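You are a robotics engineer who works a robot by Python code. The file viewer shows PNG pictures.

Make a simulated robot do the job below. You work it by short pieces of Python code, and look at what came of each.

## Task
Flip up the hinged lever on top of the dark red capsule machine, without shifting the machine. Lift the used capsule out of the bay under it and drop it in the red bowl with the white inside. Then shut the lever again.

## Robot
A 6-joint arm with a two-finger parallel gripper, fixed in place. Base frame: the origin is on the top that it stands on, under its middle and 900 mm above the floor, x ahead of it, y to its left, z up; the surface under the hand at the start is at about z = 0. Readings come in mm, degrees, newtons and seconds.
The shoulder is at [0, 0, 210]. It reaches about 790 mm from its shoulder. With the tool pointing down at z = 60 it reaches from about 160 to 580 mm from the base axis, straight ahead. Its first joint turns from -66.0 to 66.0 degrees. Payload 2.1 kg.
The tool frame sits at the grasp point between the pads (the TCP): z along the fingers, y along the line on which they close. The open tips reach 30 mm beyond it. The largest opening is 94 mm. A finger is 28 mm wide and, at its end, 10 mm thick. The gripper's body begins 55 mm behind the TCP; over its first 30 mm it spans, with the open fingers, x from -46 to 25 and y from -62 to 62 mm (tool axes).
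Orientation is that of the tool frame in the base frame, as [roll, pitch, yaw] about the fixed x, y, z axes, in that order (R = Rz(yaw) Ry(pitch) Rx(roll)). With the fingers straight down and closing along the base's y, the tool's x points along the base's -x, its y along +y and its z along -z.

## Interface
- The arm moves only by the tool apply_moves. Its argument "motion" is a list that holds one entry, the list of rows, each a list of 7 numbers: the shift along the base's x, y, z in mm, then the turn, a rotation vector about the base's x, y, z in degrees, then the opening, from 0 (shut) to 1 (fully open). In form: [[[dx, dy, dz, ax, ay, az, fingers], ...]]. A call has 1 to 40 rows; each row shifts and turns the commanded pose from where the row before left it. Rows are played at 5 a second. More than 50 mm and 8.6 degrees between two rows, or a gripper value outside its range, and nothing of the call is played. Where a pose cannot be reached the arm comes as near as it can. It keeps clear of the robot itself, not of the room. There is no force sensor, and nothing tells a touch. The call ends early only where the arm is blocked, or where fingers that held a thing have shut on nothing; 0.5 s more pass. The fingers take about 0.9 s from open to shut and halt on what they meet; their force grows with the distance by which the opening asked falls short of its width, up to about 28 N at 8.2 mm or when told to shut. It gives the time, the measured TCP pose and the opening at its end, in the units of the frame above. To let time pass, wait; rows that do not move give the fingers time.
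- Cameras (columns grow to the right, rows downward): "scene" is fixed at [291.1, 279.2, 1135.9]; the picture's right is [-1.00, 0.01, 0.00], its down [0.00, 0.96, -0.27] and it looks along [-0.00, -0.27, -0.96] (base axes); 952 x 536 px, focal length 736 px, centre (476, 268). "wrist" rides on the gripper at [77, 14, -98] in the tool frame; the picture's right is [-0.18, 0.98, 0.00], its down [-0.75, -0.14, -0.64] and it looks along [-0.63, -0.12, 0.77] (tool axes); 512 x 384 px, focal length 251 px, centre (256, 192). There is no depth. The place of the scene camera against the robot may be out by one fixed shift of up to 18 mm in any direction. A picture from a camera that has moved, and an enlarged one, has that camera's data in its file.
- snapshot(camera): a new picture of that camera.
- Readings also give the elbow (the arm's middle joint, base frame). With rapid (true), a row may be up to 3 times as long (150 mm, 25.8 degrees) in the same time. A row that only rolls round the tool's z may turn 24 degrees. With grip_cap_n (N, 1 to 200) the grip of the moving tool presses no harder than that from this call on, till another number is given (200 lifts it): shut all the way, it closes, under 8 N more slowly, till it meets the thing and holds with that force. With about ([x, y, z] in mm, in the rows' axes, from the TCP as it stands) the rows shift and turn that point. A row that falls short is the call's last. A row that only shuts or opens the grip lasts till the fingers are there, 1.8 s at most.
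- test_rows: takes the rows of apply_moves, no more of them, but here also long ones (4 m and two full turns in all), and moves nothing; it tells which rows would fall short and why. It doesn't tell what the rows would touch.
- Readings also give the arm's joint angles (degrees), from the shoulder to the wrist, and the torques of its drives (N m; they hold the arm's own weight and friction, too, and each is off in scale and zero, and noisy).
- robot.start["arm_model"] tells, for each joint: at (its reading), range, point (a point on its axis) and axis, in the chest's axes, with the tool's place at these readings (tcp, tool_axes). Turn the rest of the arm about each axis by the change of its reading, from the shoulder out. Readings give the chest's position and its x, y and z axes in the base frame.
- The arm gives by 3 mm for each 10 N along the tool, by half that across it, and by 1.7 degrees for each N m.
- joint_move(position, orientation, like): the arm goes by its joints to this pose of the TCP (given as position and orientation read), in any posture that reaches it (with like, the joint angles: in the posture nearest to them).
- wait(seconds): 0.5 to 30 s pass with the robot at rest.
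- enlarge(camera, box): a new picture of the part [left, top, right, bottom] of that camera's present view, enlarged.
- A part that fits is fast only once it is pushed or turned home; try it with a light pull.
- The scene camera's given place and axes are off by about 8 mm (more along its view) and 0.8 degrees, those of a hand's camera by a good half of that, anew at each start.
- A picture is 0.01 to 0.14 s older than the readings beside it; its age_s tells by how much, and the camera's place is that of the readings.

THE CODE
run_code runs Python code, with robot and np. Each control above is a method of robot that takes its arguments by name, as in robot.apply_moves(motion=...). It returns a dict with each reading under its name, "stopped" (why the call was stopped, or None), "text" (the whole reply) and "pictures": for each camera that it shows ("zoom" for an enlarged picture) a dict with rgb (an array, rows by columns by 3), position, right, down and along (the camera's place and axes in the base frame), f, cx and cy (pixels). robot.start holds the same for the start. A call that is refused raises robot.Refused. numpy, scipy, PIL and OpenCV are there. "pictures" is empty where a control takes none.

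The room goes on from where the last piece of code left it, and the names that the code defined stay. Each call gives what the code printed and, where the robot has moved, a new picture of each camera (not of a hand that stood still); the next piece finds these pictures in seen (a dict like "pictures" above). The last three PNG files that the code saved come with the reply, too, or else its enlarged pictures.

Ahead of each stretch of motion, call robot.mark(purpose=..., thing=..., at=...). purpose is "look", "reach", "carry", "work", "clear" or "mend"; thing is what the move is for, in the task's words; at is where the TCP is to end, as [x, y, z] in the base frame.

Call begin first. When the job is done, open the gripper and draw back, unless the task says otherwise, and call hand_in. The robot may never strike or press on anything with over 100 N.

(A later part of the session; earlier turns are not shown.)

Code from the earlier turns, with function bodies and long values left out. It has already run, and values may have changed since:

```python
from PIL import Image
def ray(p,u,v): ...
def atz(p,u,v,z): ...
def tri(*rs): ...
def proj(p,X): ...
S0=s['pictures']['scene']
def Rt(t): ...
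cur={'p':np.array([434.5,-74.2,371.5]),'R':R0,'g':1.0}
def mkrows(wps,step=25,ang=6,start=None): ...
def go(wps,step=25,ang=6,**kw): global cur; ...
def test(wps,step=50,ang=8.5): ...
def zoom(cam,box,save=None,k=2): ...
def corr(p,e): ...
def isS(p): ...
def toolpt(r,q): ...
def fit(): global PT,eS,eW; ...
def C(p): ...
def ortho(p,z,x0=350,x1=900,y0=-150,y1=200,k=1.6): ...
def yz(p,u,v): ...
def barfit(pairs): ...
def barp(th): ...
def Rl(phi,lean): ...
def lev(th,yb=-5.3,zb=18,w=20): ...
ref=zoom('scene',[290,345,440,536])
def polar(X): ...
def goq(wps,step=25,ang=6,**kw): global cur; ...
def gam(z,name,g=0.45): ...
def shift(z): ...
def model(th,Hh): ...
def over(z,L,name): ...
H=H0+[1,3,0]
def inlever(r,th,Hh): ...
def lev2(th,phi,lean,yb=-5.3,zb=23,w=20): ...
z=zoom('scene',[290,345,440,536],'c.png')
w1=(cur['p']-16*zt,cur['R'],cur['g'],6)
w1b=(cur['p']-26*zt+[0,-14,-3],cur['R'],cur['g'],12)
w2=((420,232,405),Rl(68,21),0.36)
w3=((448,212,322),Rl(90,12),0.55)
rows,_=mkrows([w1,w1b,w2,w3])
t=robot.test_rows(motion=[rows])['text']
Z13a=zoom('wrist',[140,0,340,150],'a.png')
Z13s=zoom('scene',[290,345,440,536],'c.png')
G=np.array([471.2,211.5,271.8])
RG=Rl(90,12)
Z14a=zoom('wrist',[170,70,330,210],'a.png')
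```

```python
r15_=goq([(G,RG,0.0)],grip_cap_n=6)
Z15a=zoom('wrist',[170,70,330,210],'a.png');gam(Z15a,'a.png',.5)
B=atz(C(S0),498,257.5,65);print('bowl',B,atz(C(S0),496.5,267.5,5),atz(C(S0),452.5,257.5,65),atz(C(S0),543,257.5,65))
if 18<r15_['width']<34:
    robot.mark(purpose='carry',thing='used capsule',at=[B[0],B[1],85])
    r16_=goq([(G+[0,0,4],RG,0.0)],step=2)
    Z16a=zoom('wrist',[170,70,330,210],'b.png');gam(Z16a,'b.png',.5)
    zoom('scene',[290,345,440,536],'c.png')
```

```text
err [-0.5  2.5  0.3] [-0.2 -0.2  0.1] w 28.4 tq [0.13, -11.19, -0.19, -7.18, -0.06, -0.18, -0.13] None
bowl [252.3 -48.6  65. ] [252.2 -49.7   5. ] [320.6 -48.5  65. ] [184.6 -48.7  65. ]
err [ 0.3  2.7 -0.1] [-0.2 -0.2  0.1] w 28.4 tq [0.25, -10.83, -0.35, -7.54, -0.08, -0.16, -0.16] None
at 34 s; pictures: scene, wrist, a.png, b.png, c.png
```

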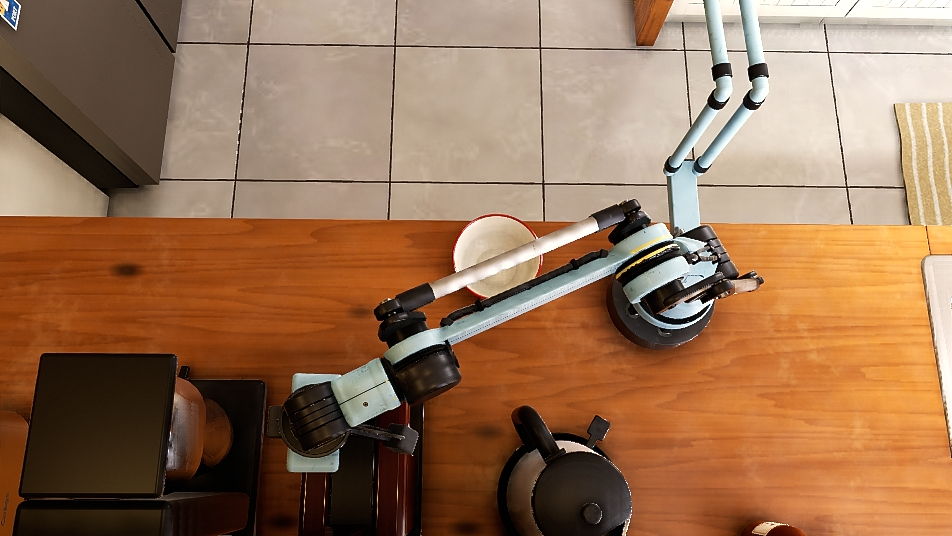

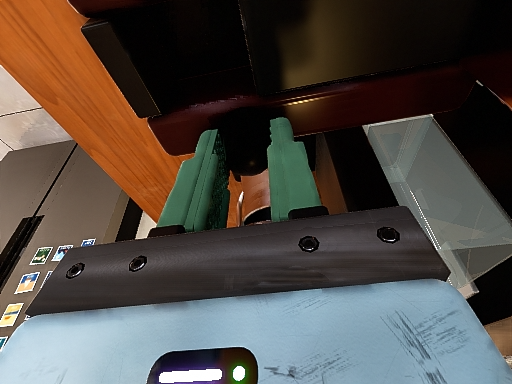

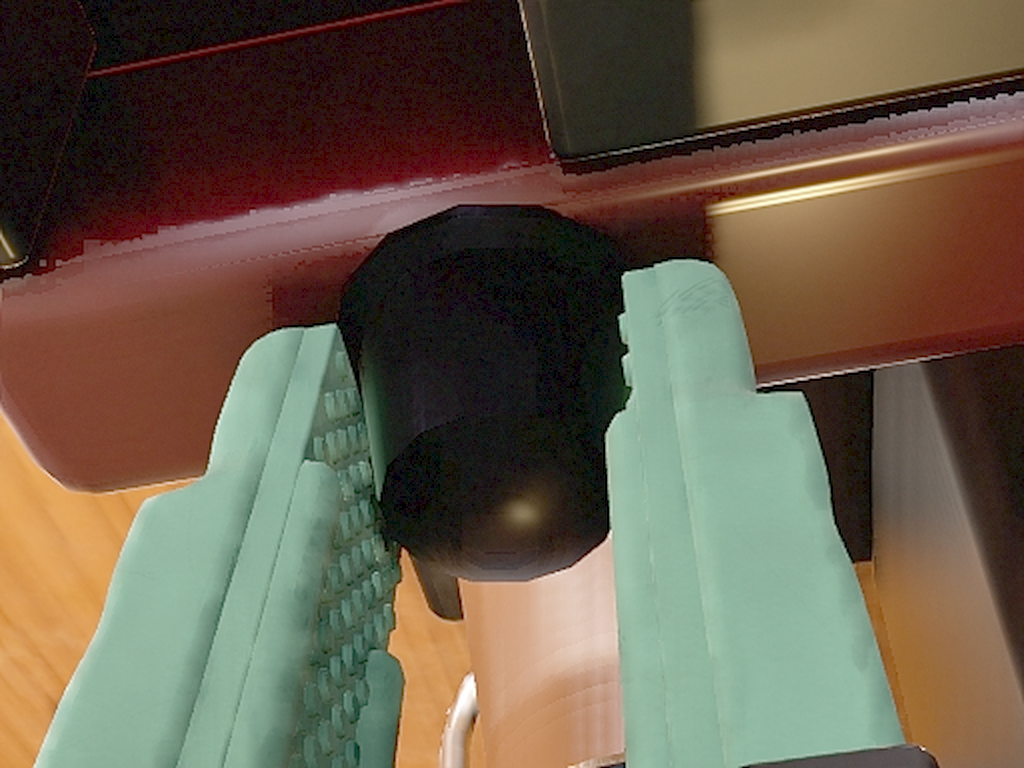

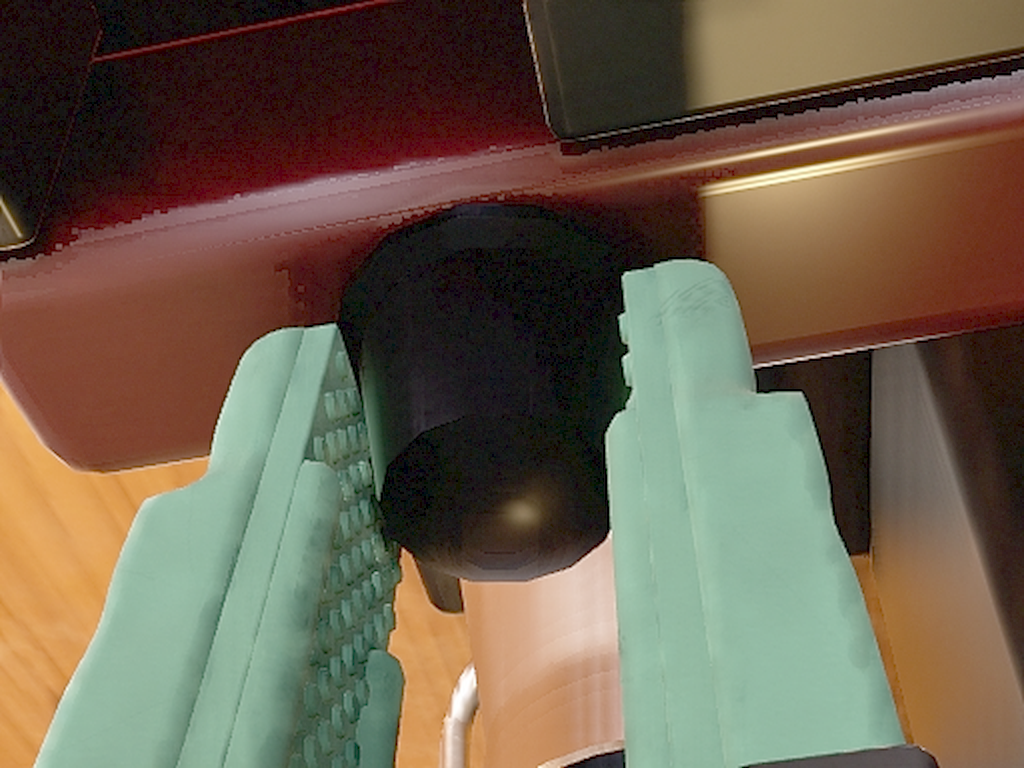

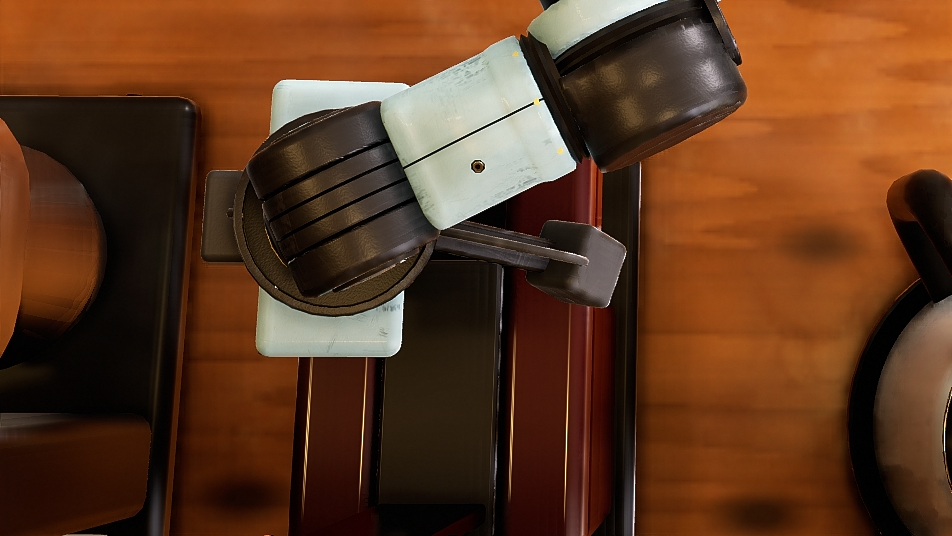

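```python
path=[((467,206,298),RG,0.0,13),((420,110,302),Rl(90,10),0.0,30),((320,10,225),Rl(90,6),0.0,36),((258,-43,135),Rl(90,3),0.0,32),((251,-49,95),Rl(90,3),0.0,21),((250.5,-49,66),Rl(90,3),0.0,15)]
rows,_=mkrows(path);t=robot.test_rows(motion=[rows])['text'];print(t)
assert 'every row' in t
robot.mark(purpose='carry',thing='used capsule',at=[250.5,-49,66])
r17_=go(path)
Z17s=zoom('scene',[290,345,440,536],'c.png');gam(Z17s,'c.png',.55);shift(Z17s)
```

```text
every row is in reach
19 rows
time_s: 37.7
position: [252.2, -46.8, 66.5]
orientation: [179.9, 3.2, 179.8]
width: 28.4
joint angles: [11.2, -1.5, 0.0, 142.7, 0.8, 86.9, -11.2]
joint torques: [0.51, -4.75, -0.06, -5.58, 0.02, -0.02, -0.17]
elbow: [-7.7, 3.6, 457.9]
joints allow a turn about the tool's z of: [180.0, -160.0]
chest position: [-0.0, -0.1, 210.4]
chest axes: [[1.0, 0.0, 0.0], [0.0, 1.0, 0.0], [0.0, 0.0, 1.0]]
cmd [250.5 -49.   66. ] stopped None
machine shift px [(-2, 5, 0.98), (-1, -14, 0.82), (0, -24, 0.89)]
at 38 s; pictures: scene, wrist, c.png
```

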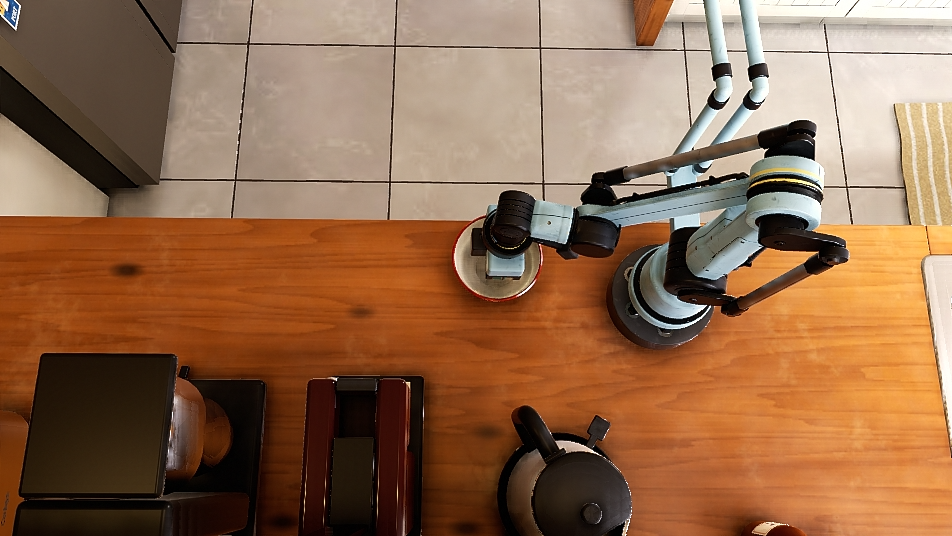

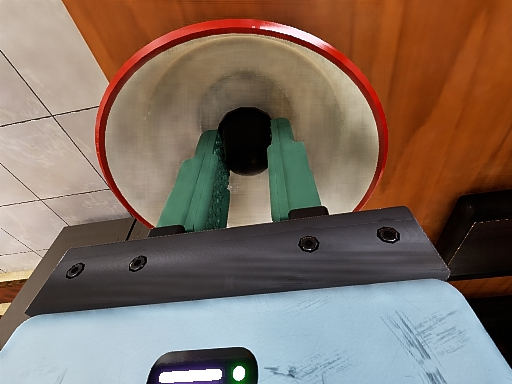

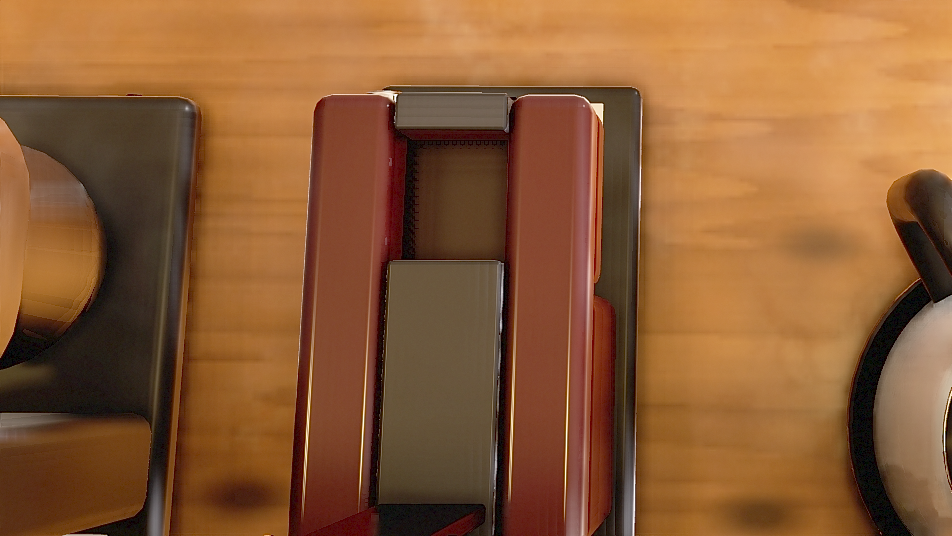

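```python
robot.mark(purpose='clear',thing='used capsule',at=[254,-44,140])
pre=lev2(90.7,50,23,yb=0,zb=55,w=24)
up=[((254,-44,140),Rl(90,3),0.5,25)]
path=[((315,60,325),Rl(70,13),0.38,40),((385,215,448),Rl(54,21),0.27,36),((403,268,461),Rl(50,23),pre[2],28),(*pre,13)]
rows,_=mkrows(up+path);t=robot.test_rows(motion=[rows])['text'];print(t,pre[0])
assert 'every row' in t
goq([(cur['p'],cur['R'],0.5)]+up)
Z18=zoom('wrist',[120,0,380,195],'b.png')
robot.mark(purpose='reach',thing='lever of the capsule machine',at=lev2(90.7,50,23,yb=0,zb=21)[0].tolist())
r19_=goq(path)
Z19a=zoom('wrist',[100,0,340,180],'a.png');over(Z19a,model(90.7,H),'a.png')
```

```text
every row is in reach [411.5 291.2 461. ]
err [ 0.7  0.8 -0.6] [-0.  -0.2 -0.2] w 47.0 tq [0.48, -3.41, -0.44, -6.28, 0.13, -0.07, -0.19] None
err [1.3 1.7 0.9] [ 0.   0.2 -0.1] w 25.1 tq [0.55, -9.03, -0.36, -6.5, 0.51, -0.63, -0.18] None
at 43 s; pictures: scene, wrist, b.png, a.png
```

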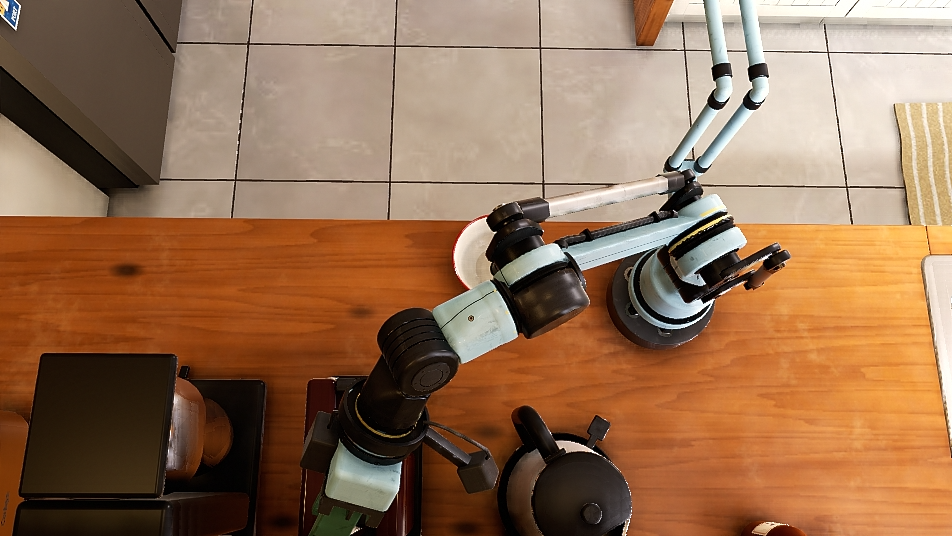

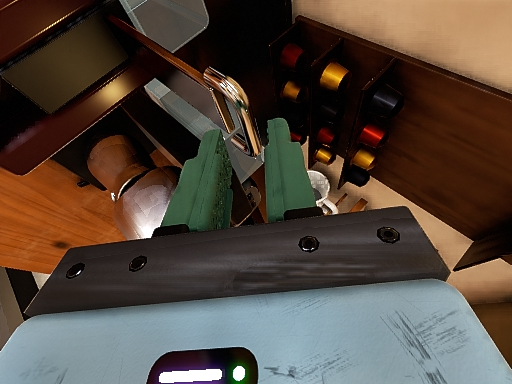

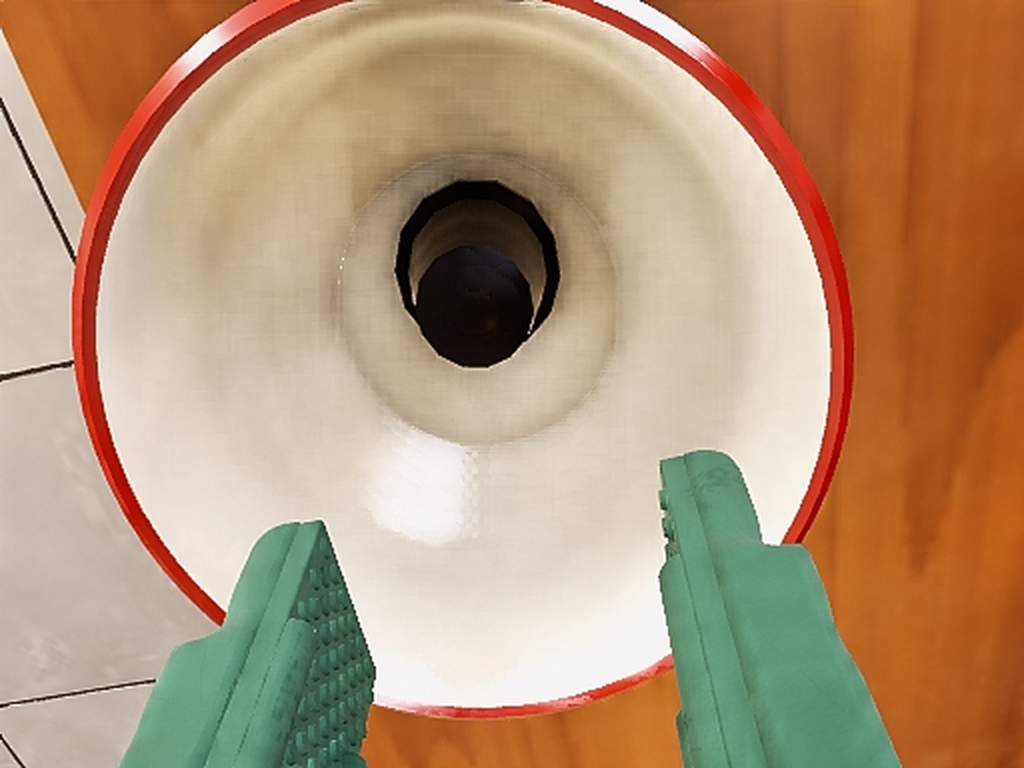

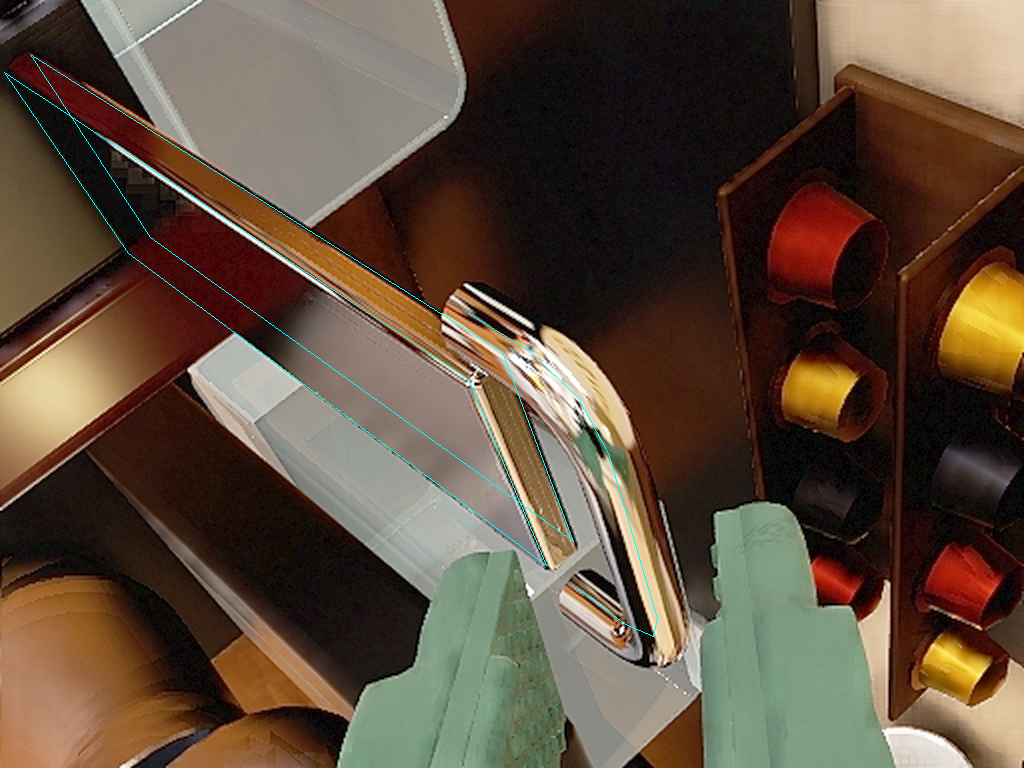

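```python
ins=[(*lev2(90.7,50,23,yb=1,zb=36,w=20),10),(*lev2(90.7,50,23,yb=1,zb=20,w=16),6)]
dn=[lev2(89.5,49.3,22.6,yb=1,zb=20,w=16),lev2(87,48,21.8,yb=0,zb=20,w=16),lev(83,-1.5,19,16)]+[lev(t,-3.3,18.5,16) for t in (78,72,65,58,51,44,37,30,24,18,13,9,6,3.5,1.8,0.7,0)]+[lev(0,0,18.5,16)]
rows,_=mkrows(ins+dn);t=robot.test_rows(motion=[rows])['text'];print(t)
assert 'every row' in t
r20_=goq(ins)
Z20a=zoom('wrist',[100,0,340,180],'b.png');over(Z20a,model(90.7,H),'b.png')
robot.mark(purpose='work',thing='lever of the capsule machine',at=dn[-1][0].tolist())
r21_=goq(dn)
Z21a=zoom('wrist',[170,20,350,170],'a.png');over(Z21a,model(0,H+[-1,0,0]),'a.png')
Z21s=zoom('scene',[290,345,440,536],'c.png');shift(Z21s)
```

```text
every row is in reach
err [-1.2  0.3  2.3] [-0.1  0.2  0. ] w 17.2 tq [-0.56, -8.6, -0.18, -5.46, 0.29, -0.83, -0.19] None
err [1.2 2.1 0.6] [ 0.   0.1 -0.1] w 17.2 tq [0.49, -9.34, -0.32, -6.21, 1.05, 0.1, -0.13] None
machine shift px [(-2, 5, 0.99), (-1, -20, 0.85), (0, -24, 0.89)]
at 49 s; pictures: scene, wrist, b.png, a.png, c.png
```

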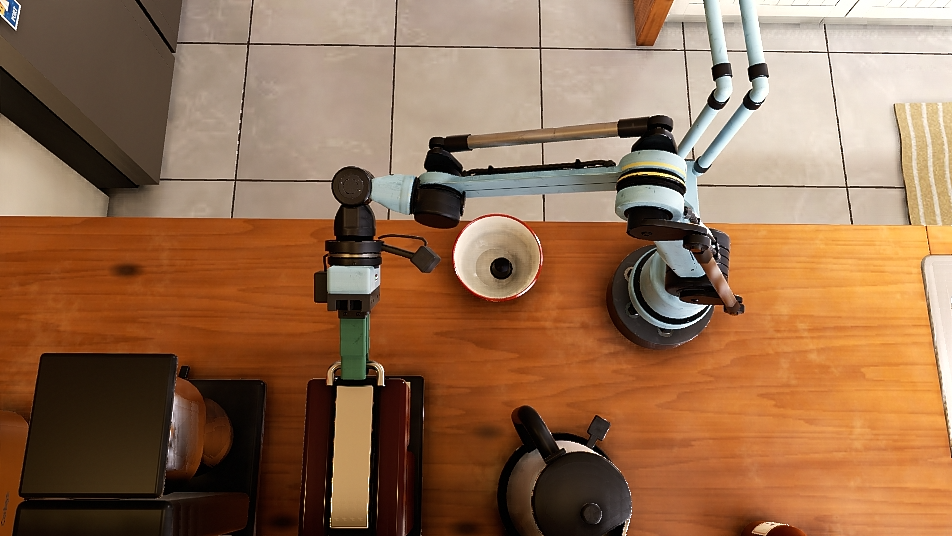

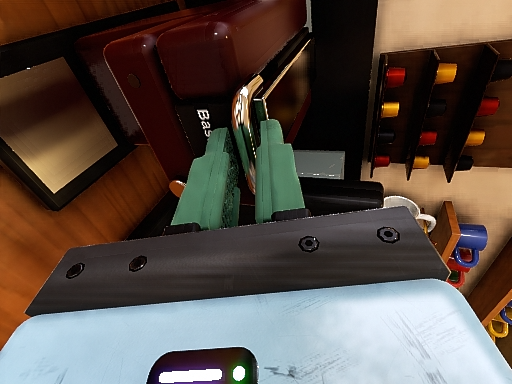

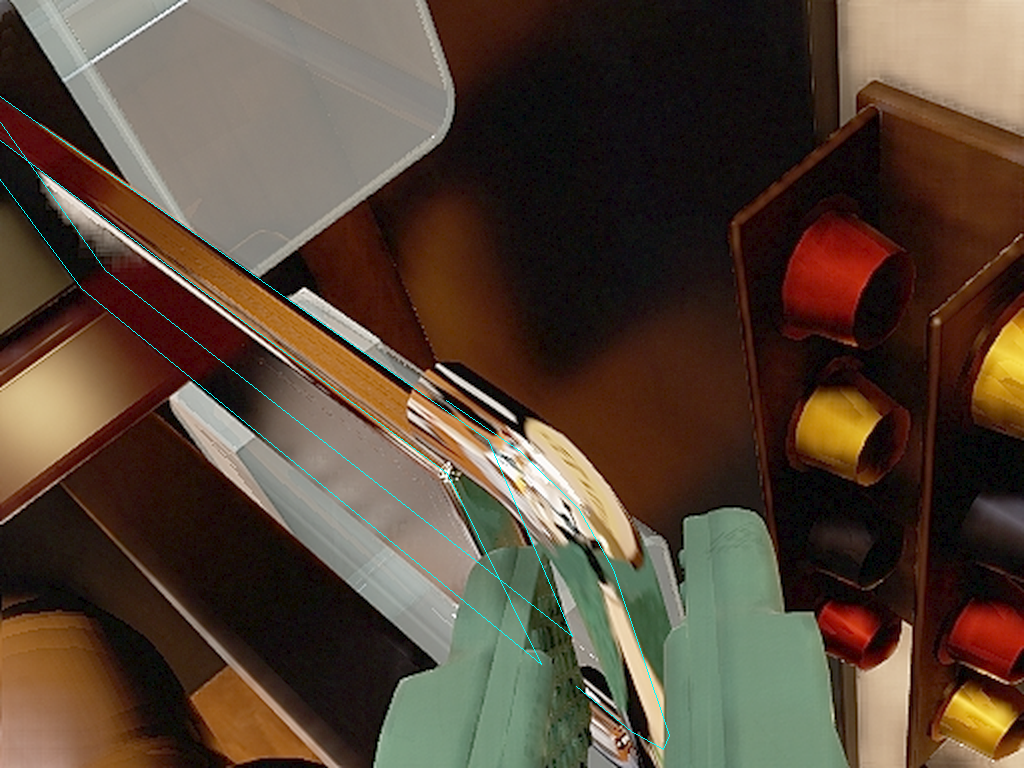

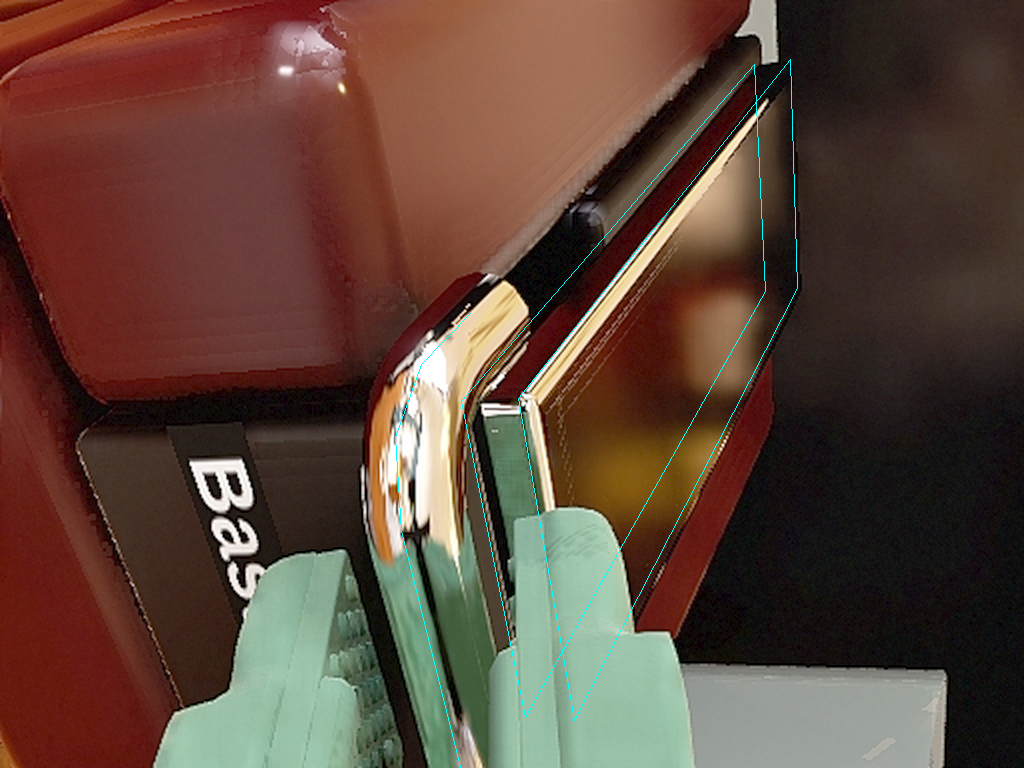

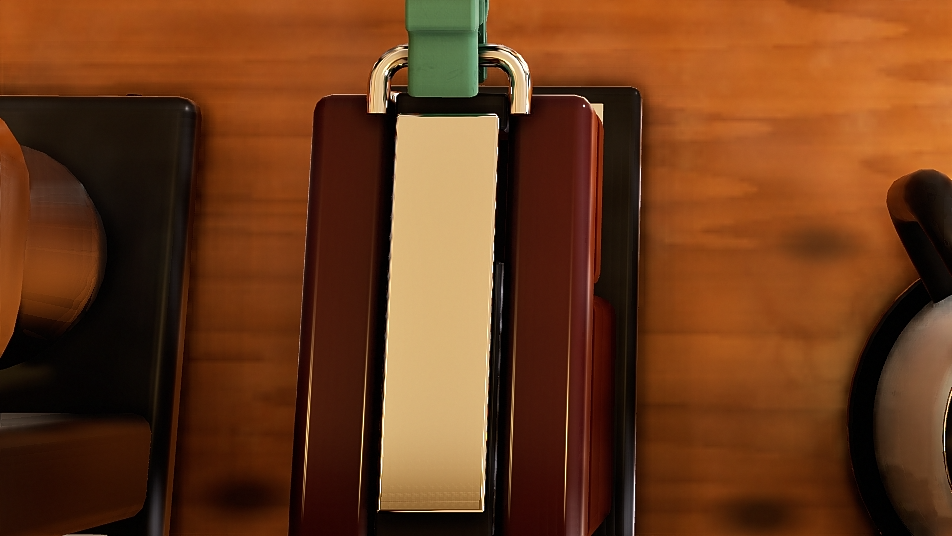

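```python
zt=cur['R'].apply([0,0,1])
robot.mark(purpose='clear',thing='lever of the capsule machine',at=[433,5,315])
r22_=goq([(cur['p']-32*zt,cur['R'],0.3,12),((433,5,315),Rt(55),1.0,22)])
Z22s=zoom('scene',[290,345,440,536]);shift(Z22s)
Image.fromarray(np.hstack([ref['rgb'][:,260:680],Z22s['rgb'][:,260:680]])).save('c.png')
Z22b=zoom('scene',[420,200,580,310],'b.png')
Z22a=zoom('wrist',[180,10,350,140],'a.png');over(Z22a,model(0,H+[-1,0,0]),'a.png')
```

```text
err [-0.1  2.1 -0.7] [ 0.1  0.1 -0.1] w 93.7 tq [0.24, -10.49, -0.28, -6.71, 0.97, 0.22, -0.14] None
machine shift px [(-2, 5, 0.99), (-1, -20, 0.85), (0, -25, 0.89)]
at 52 s; pictures: scene, wrist, c.png, b.png, a.png
```

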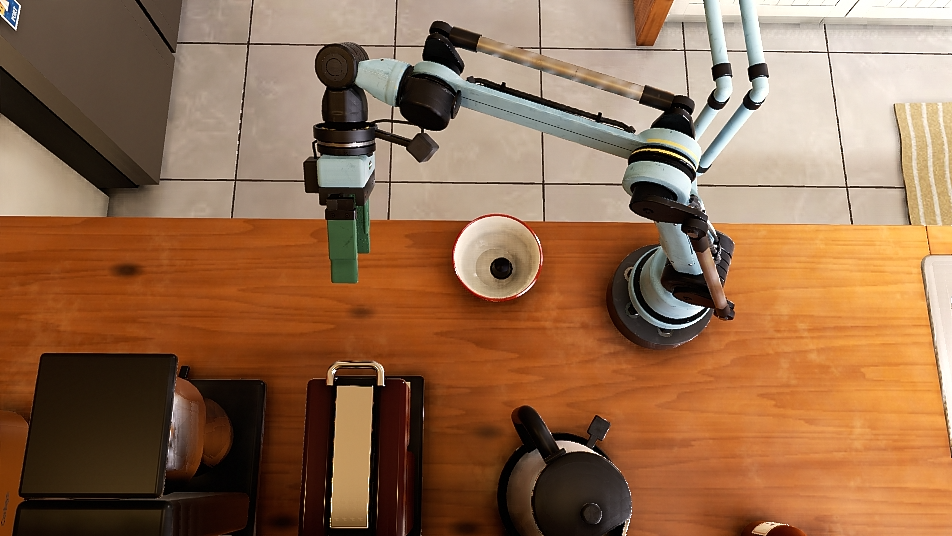

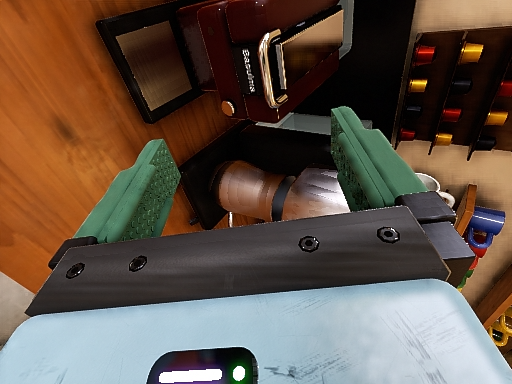

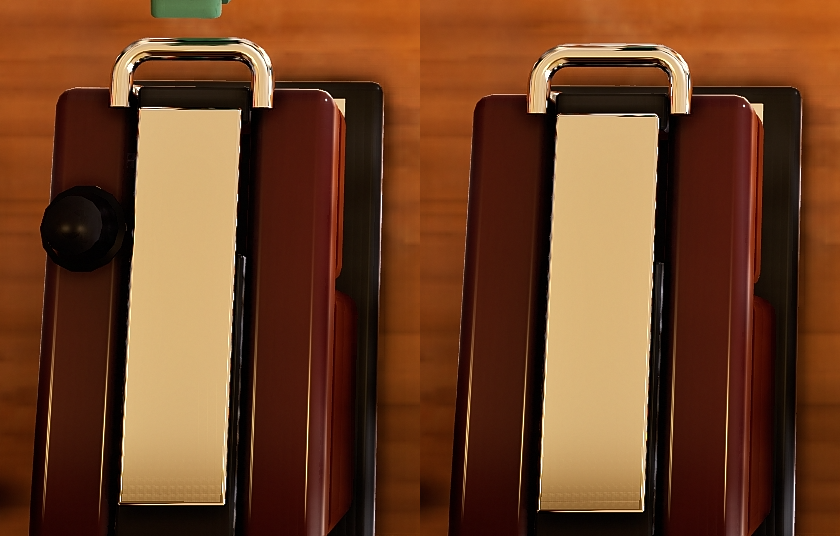

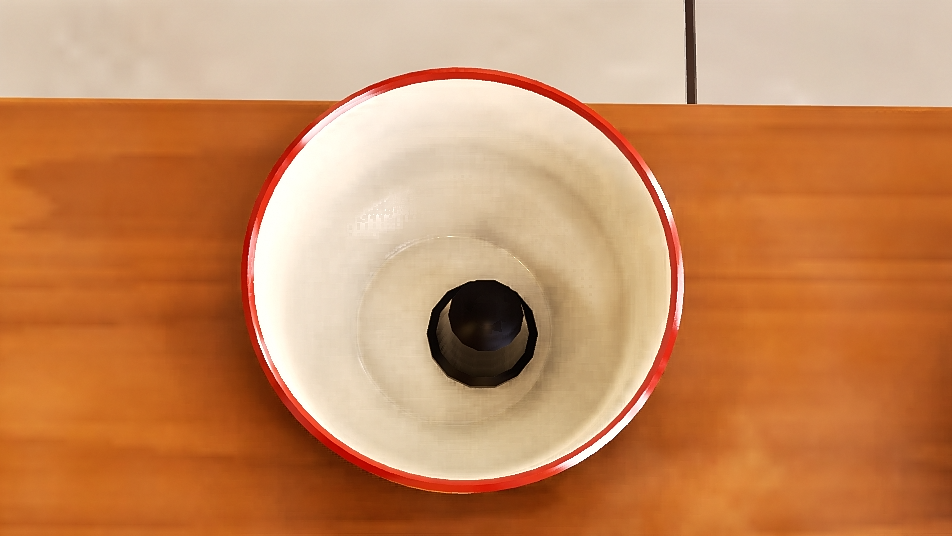

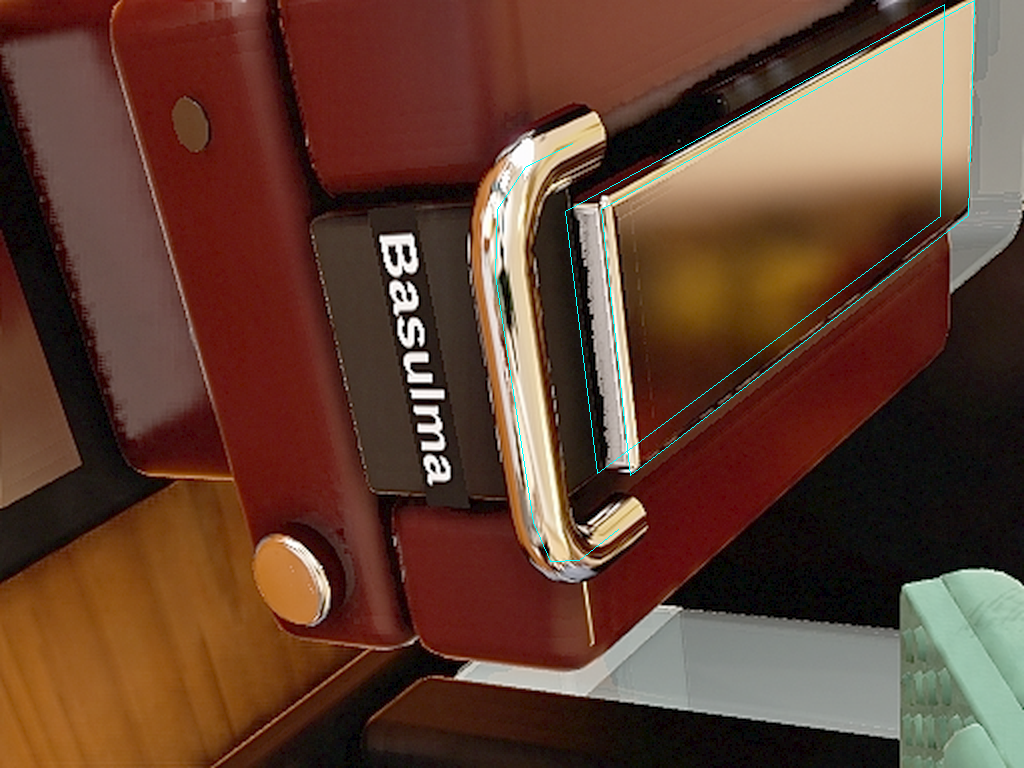

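Request:
hand_in()

```text
Handed in.
```

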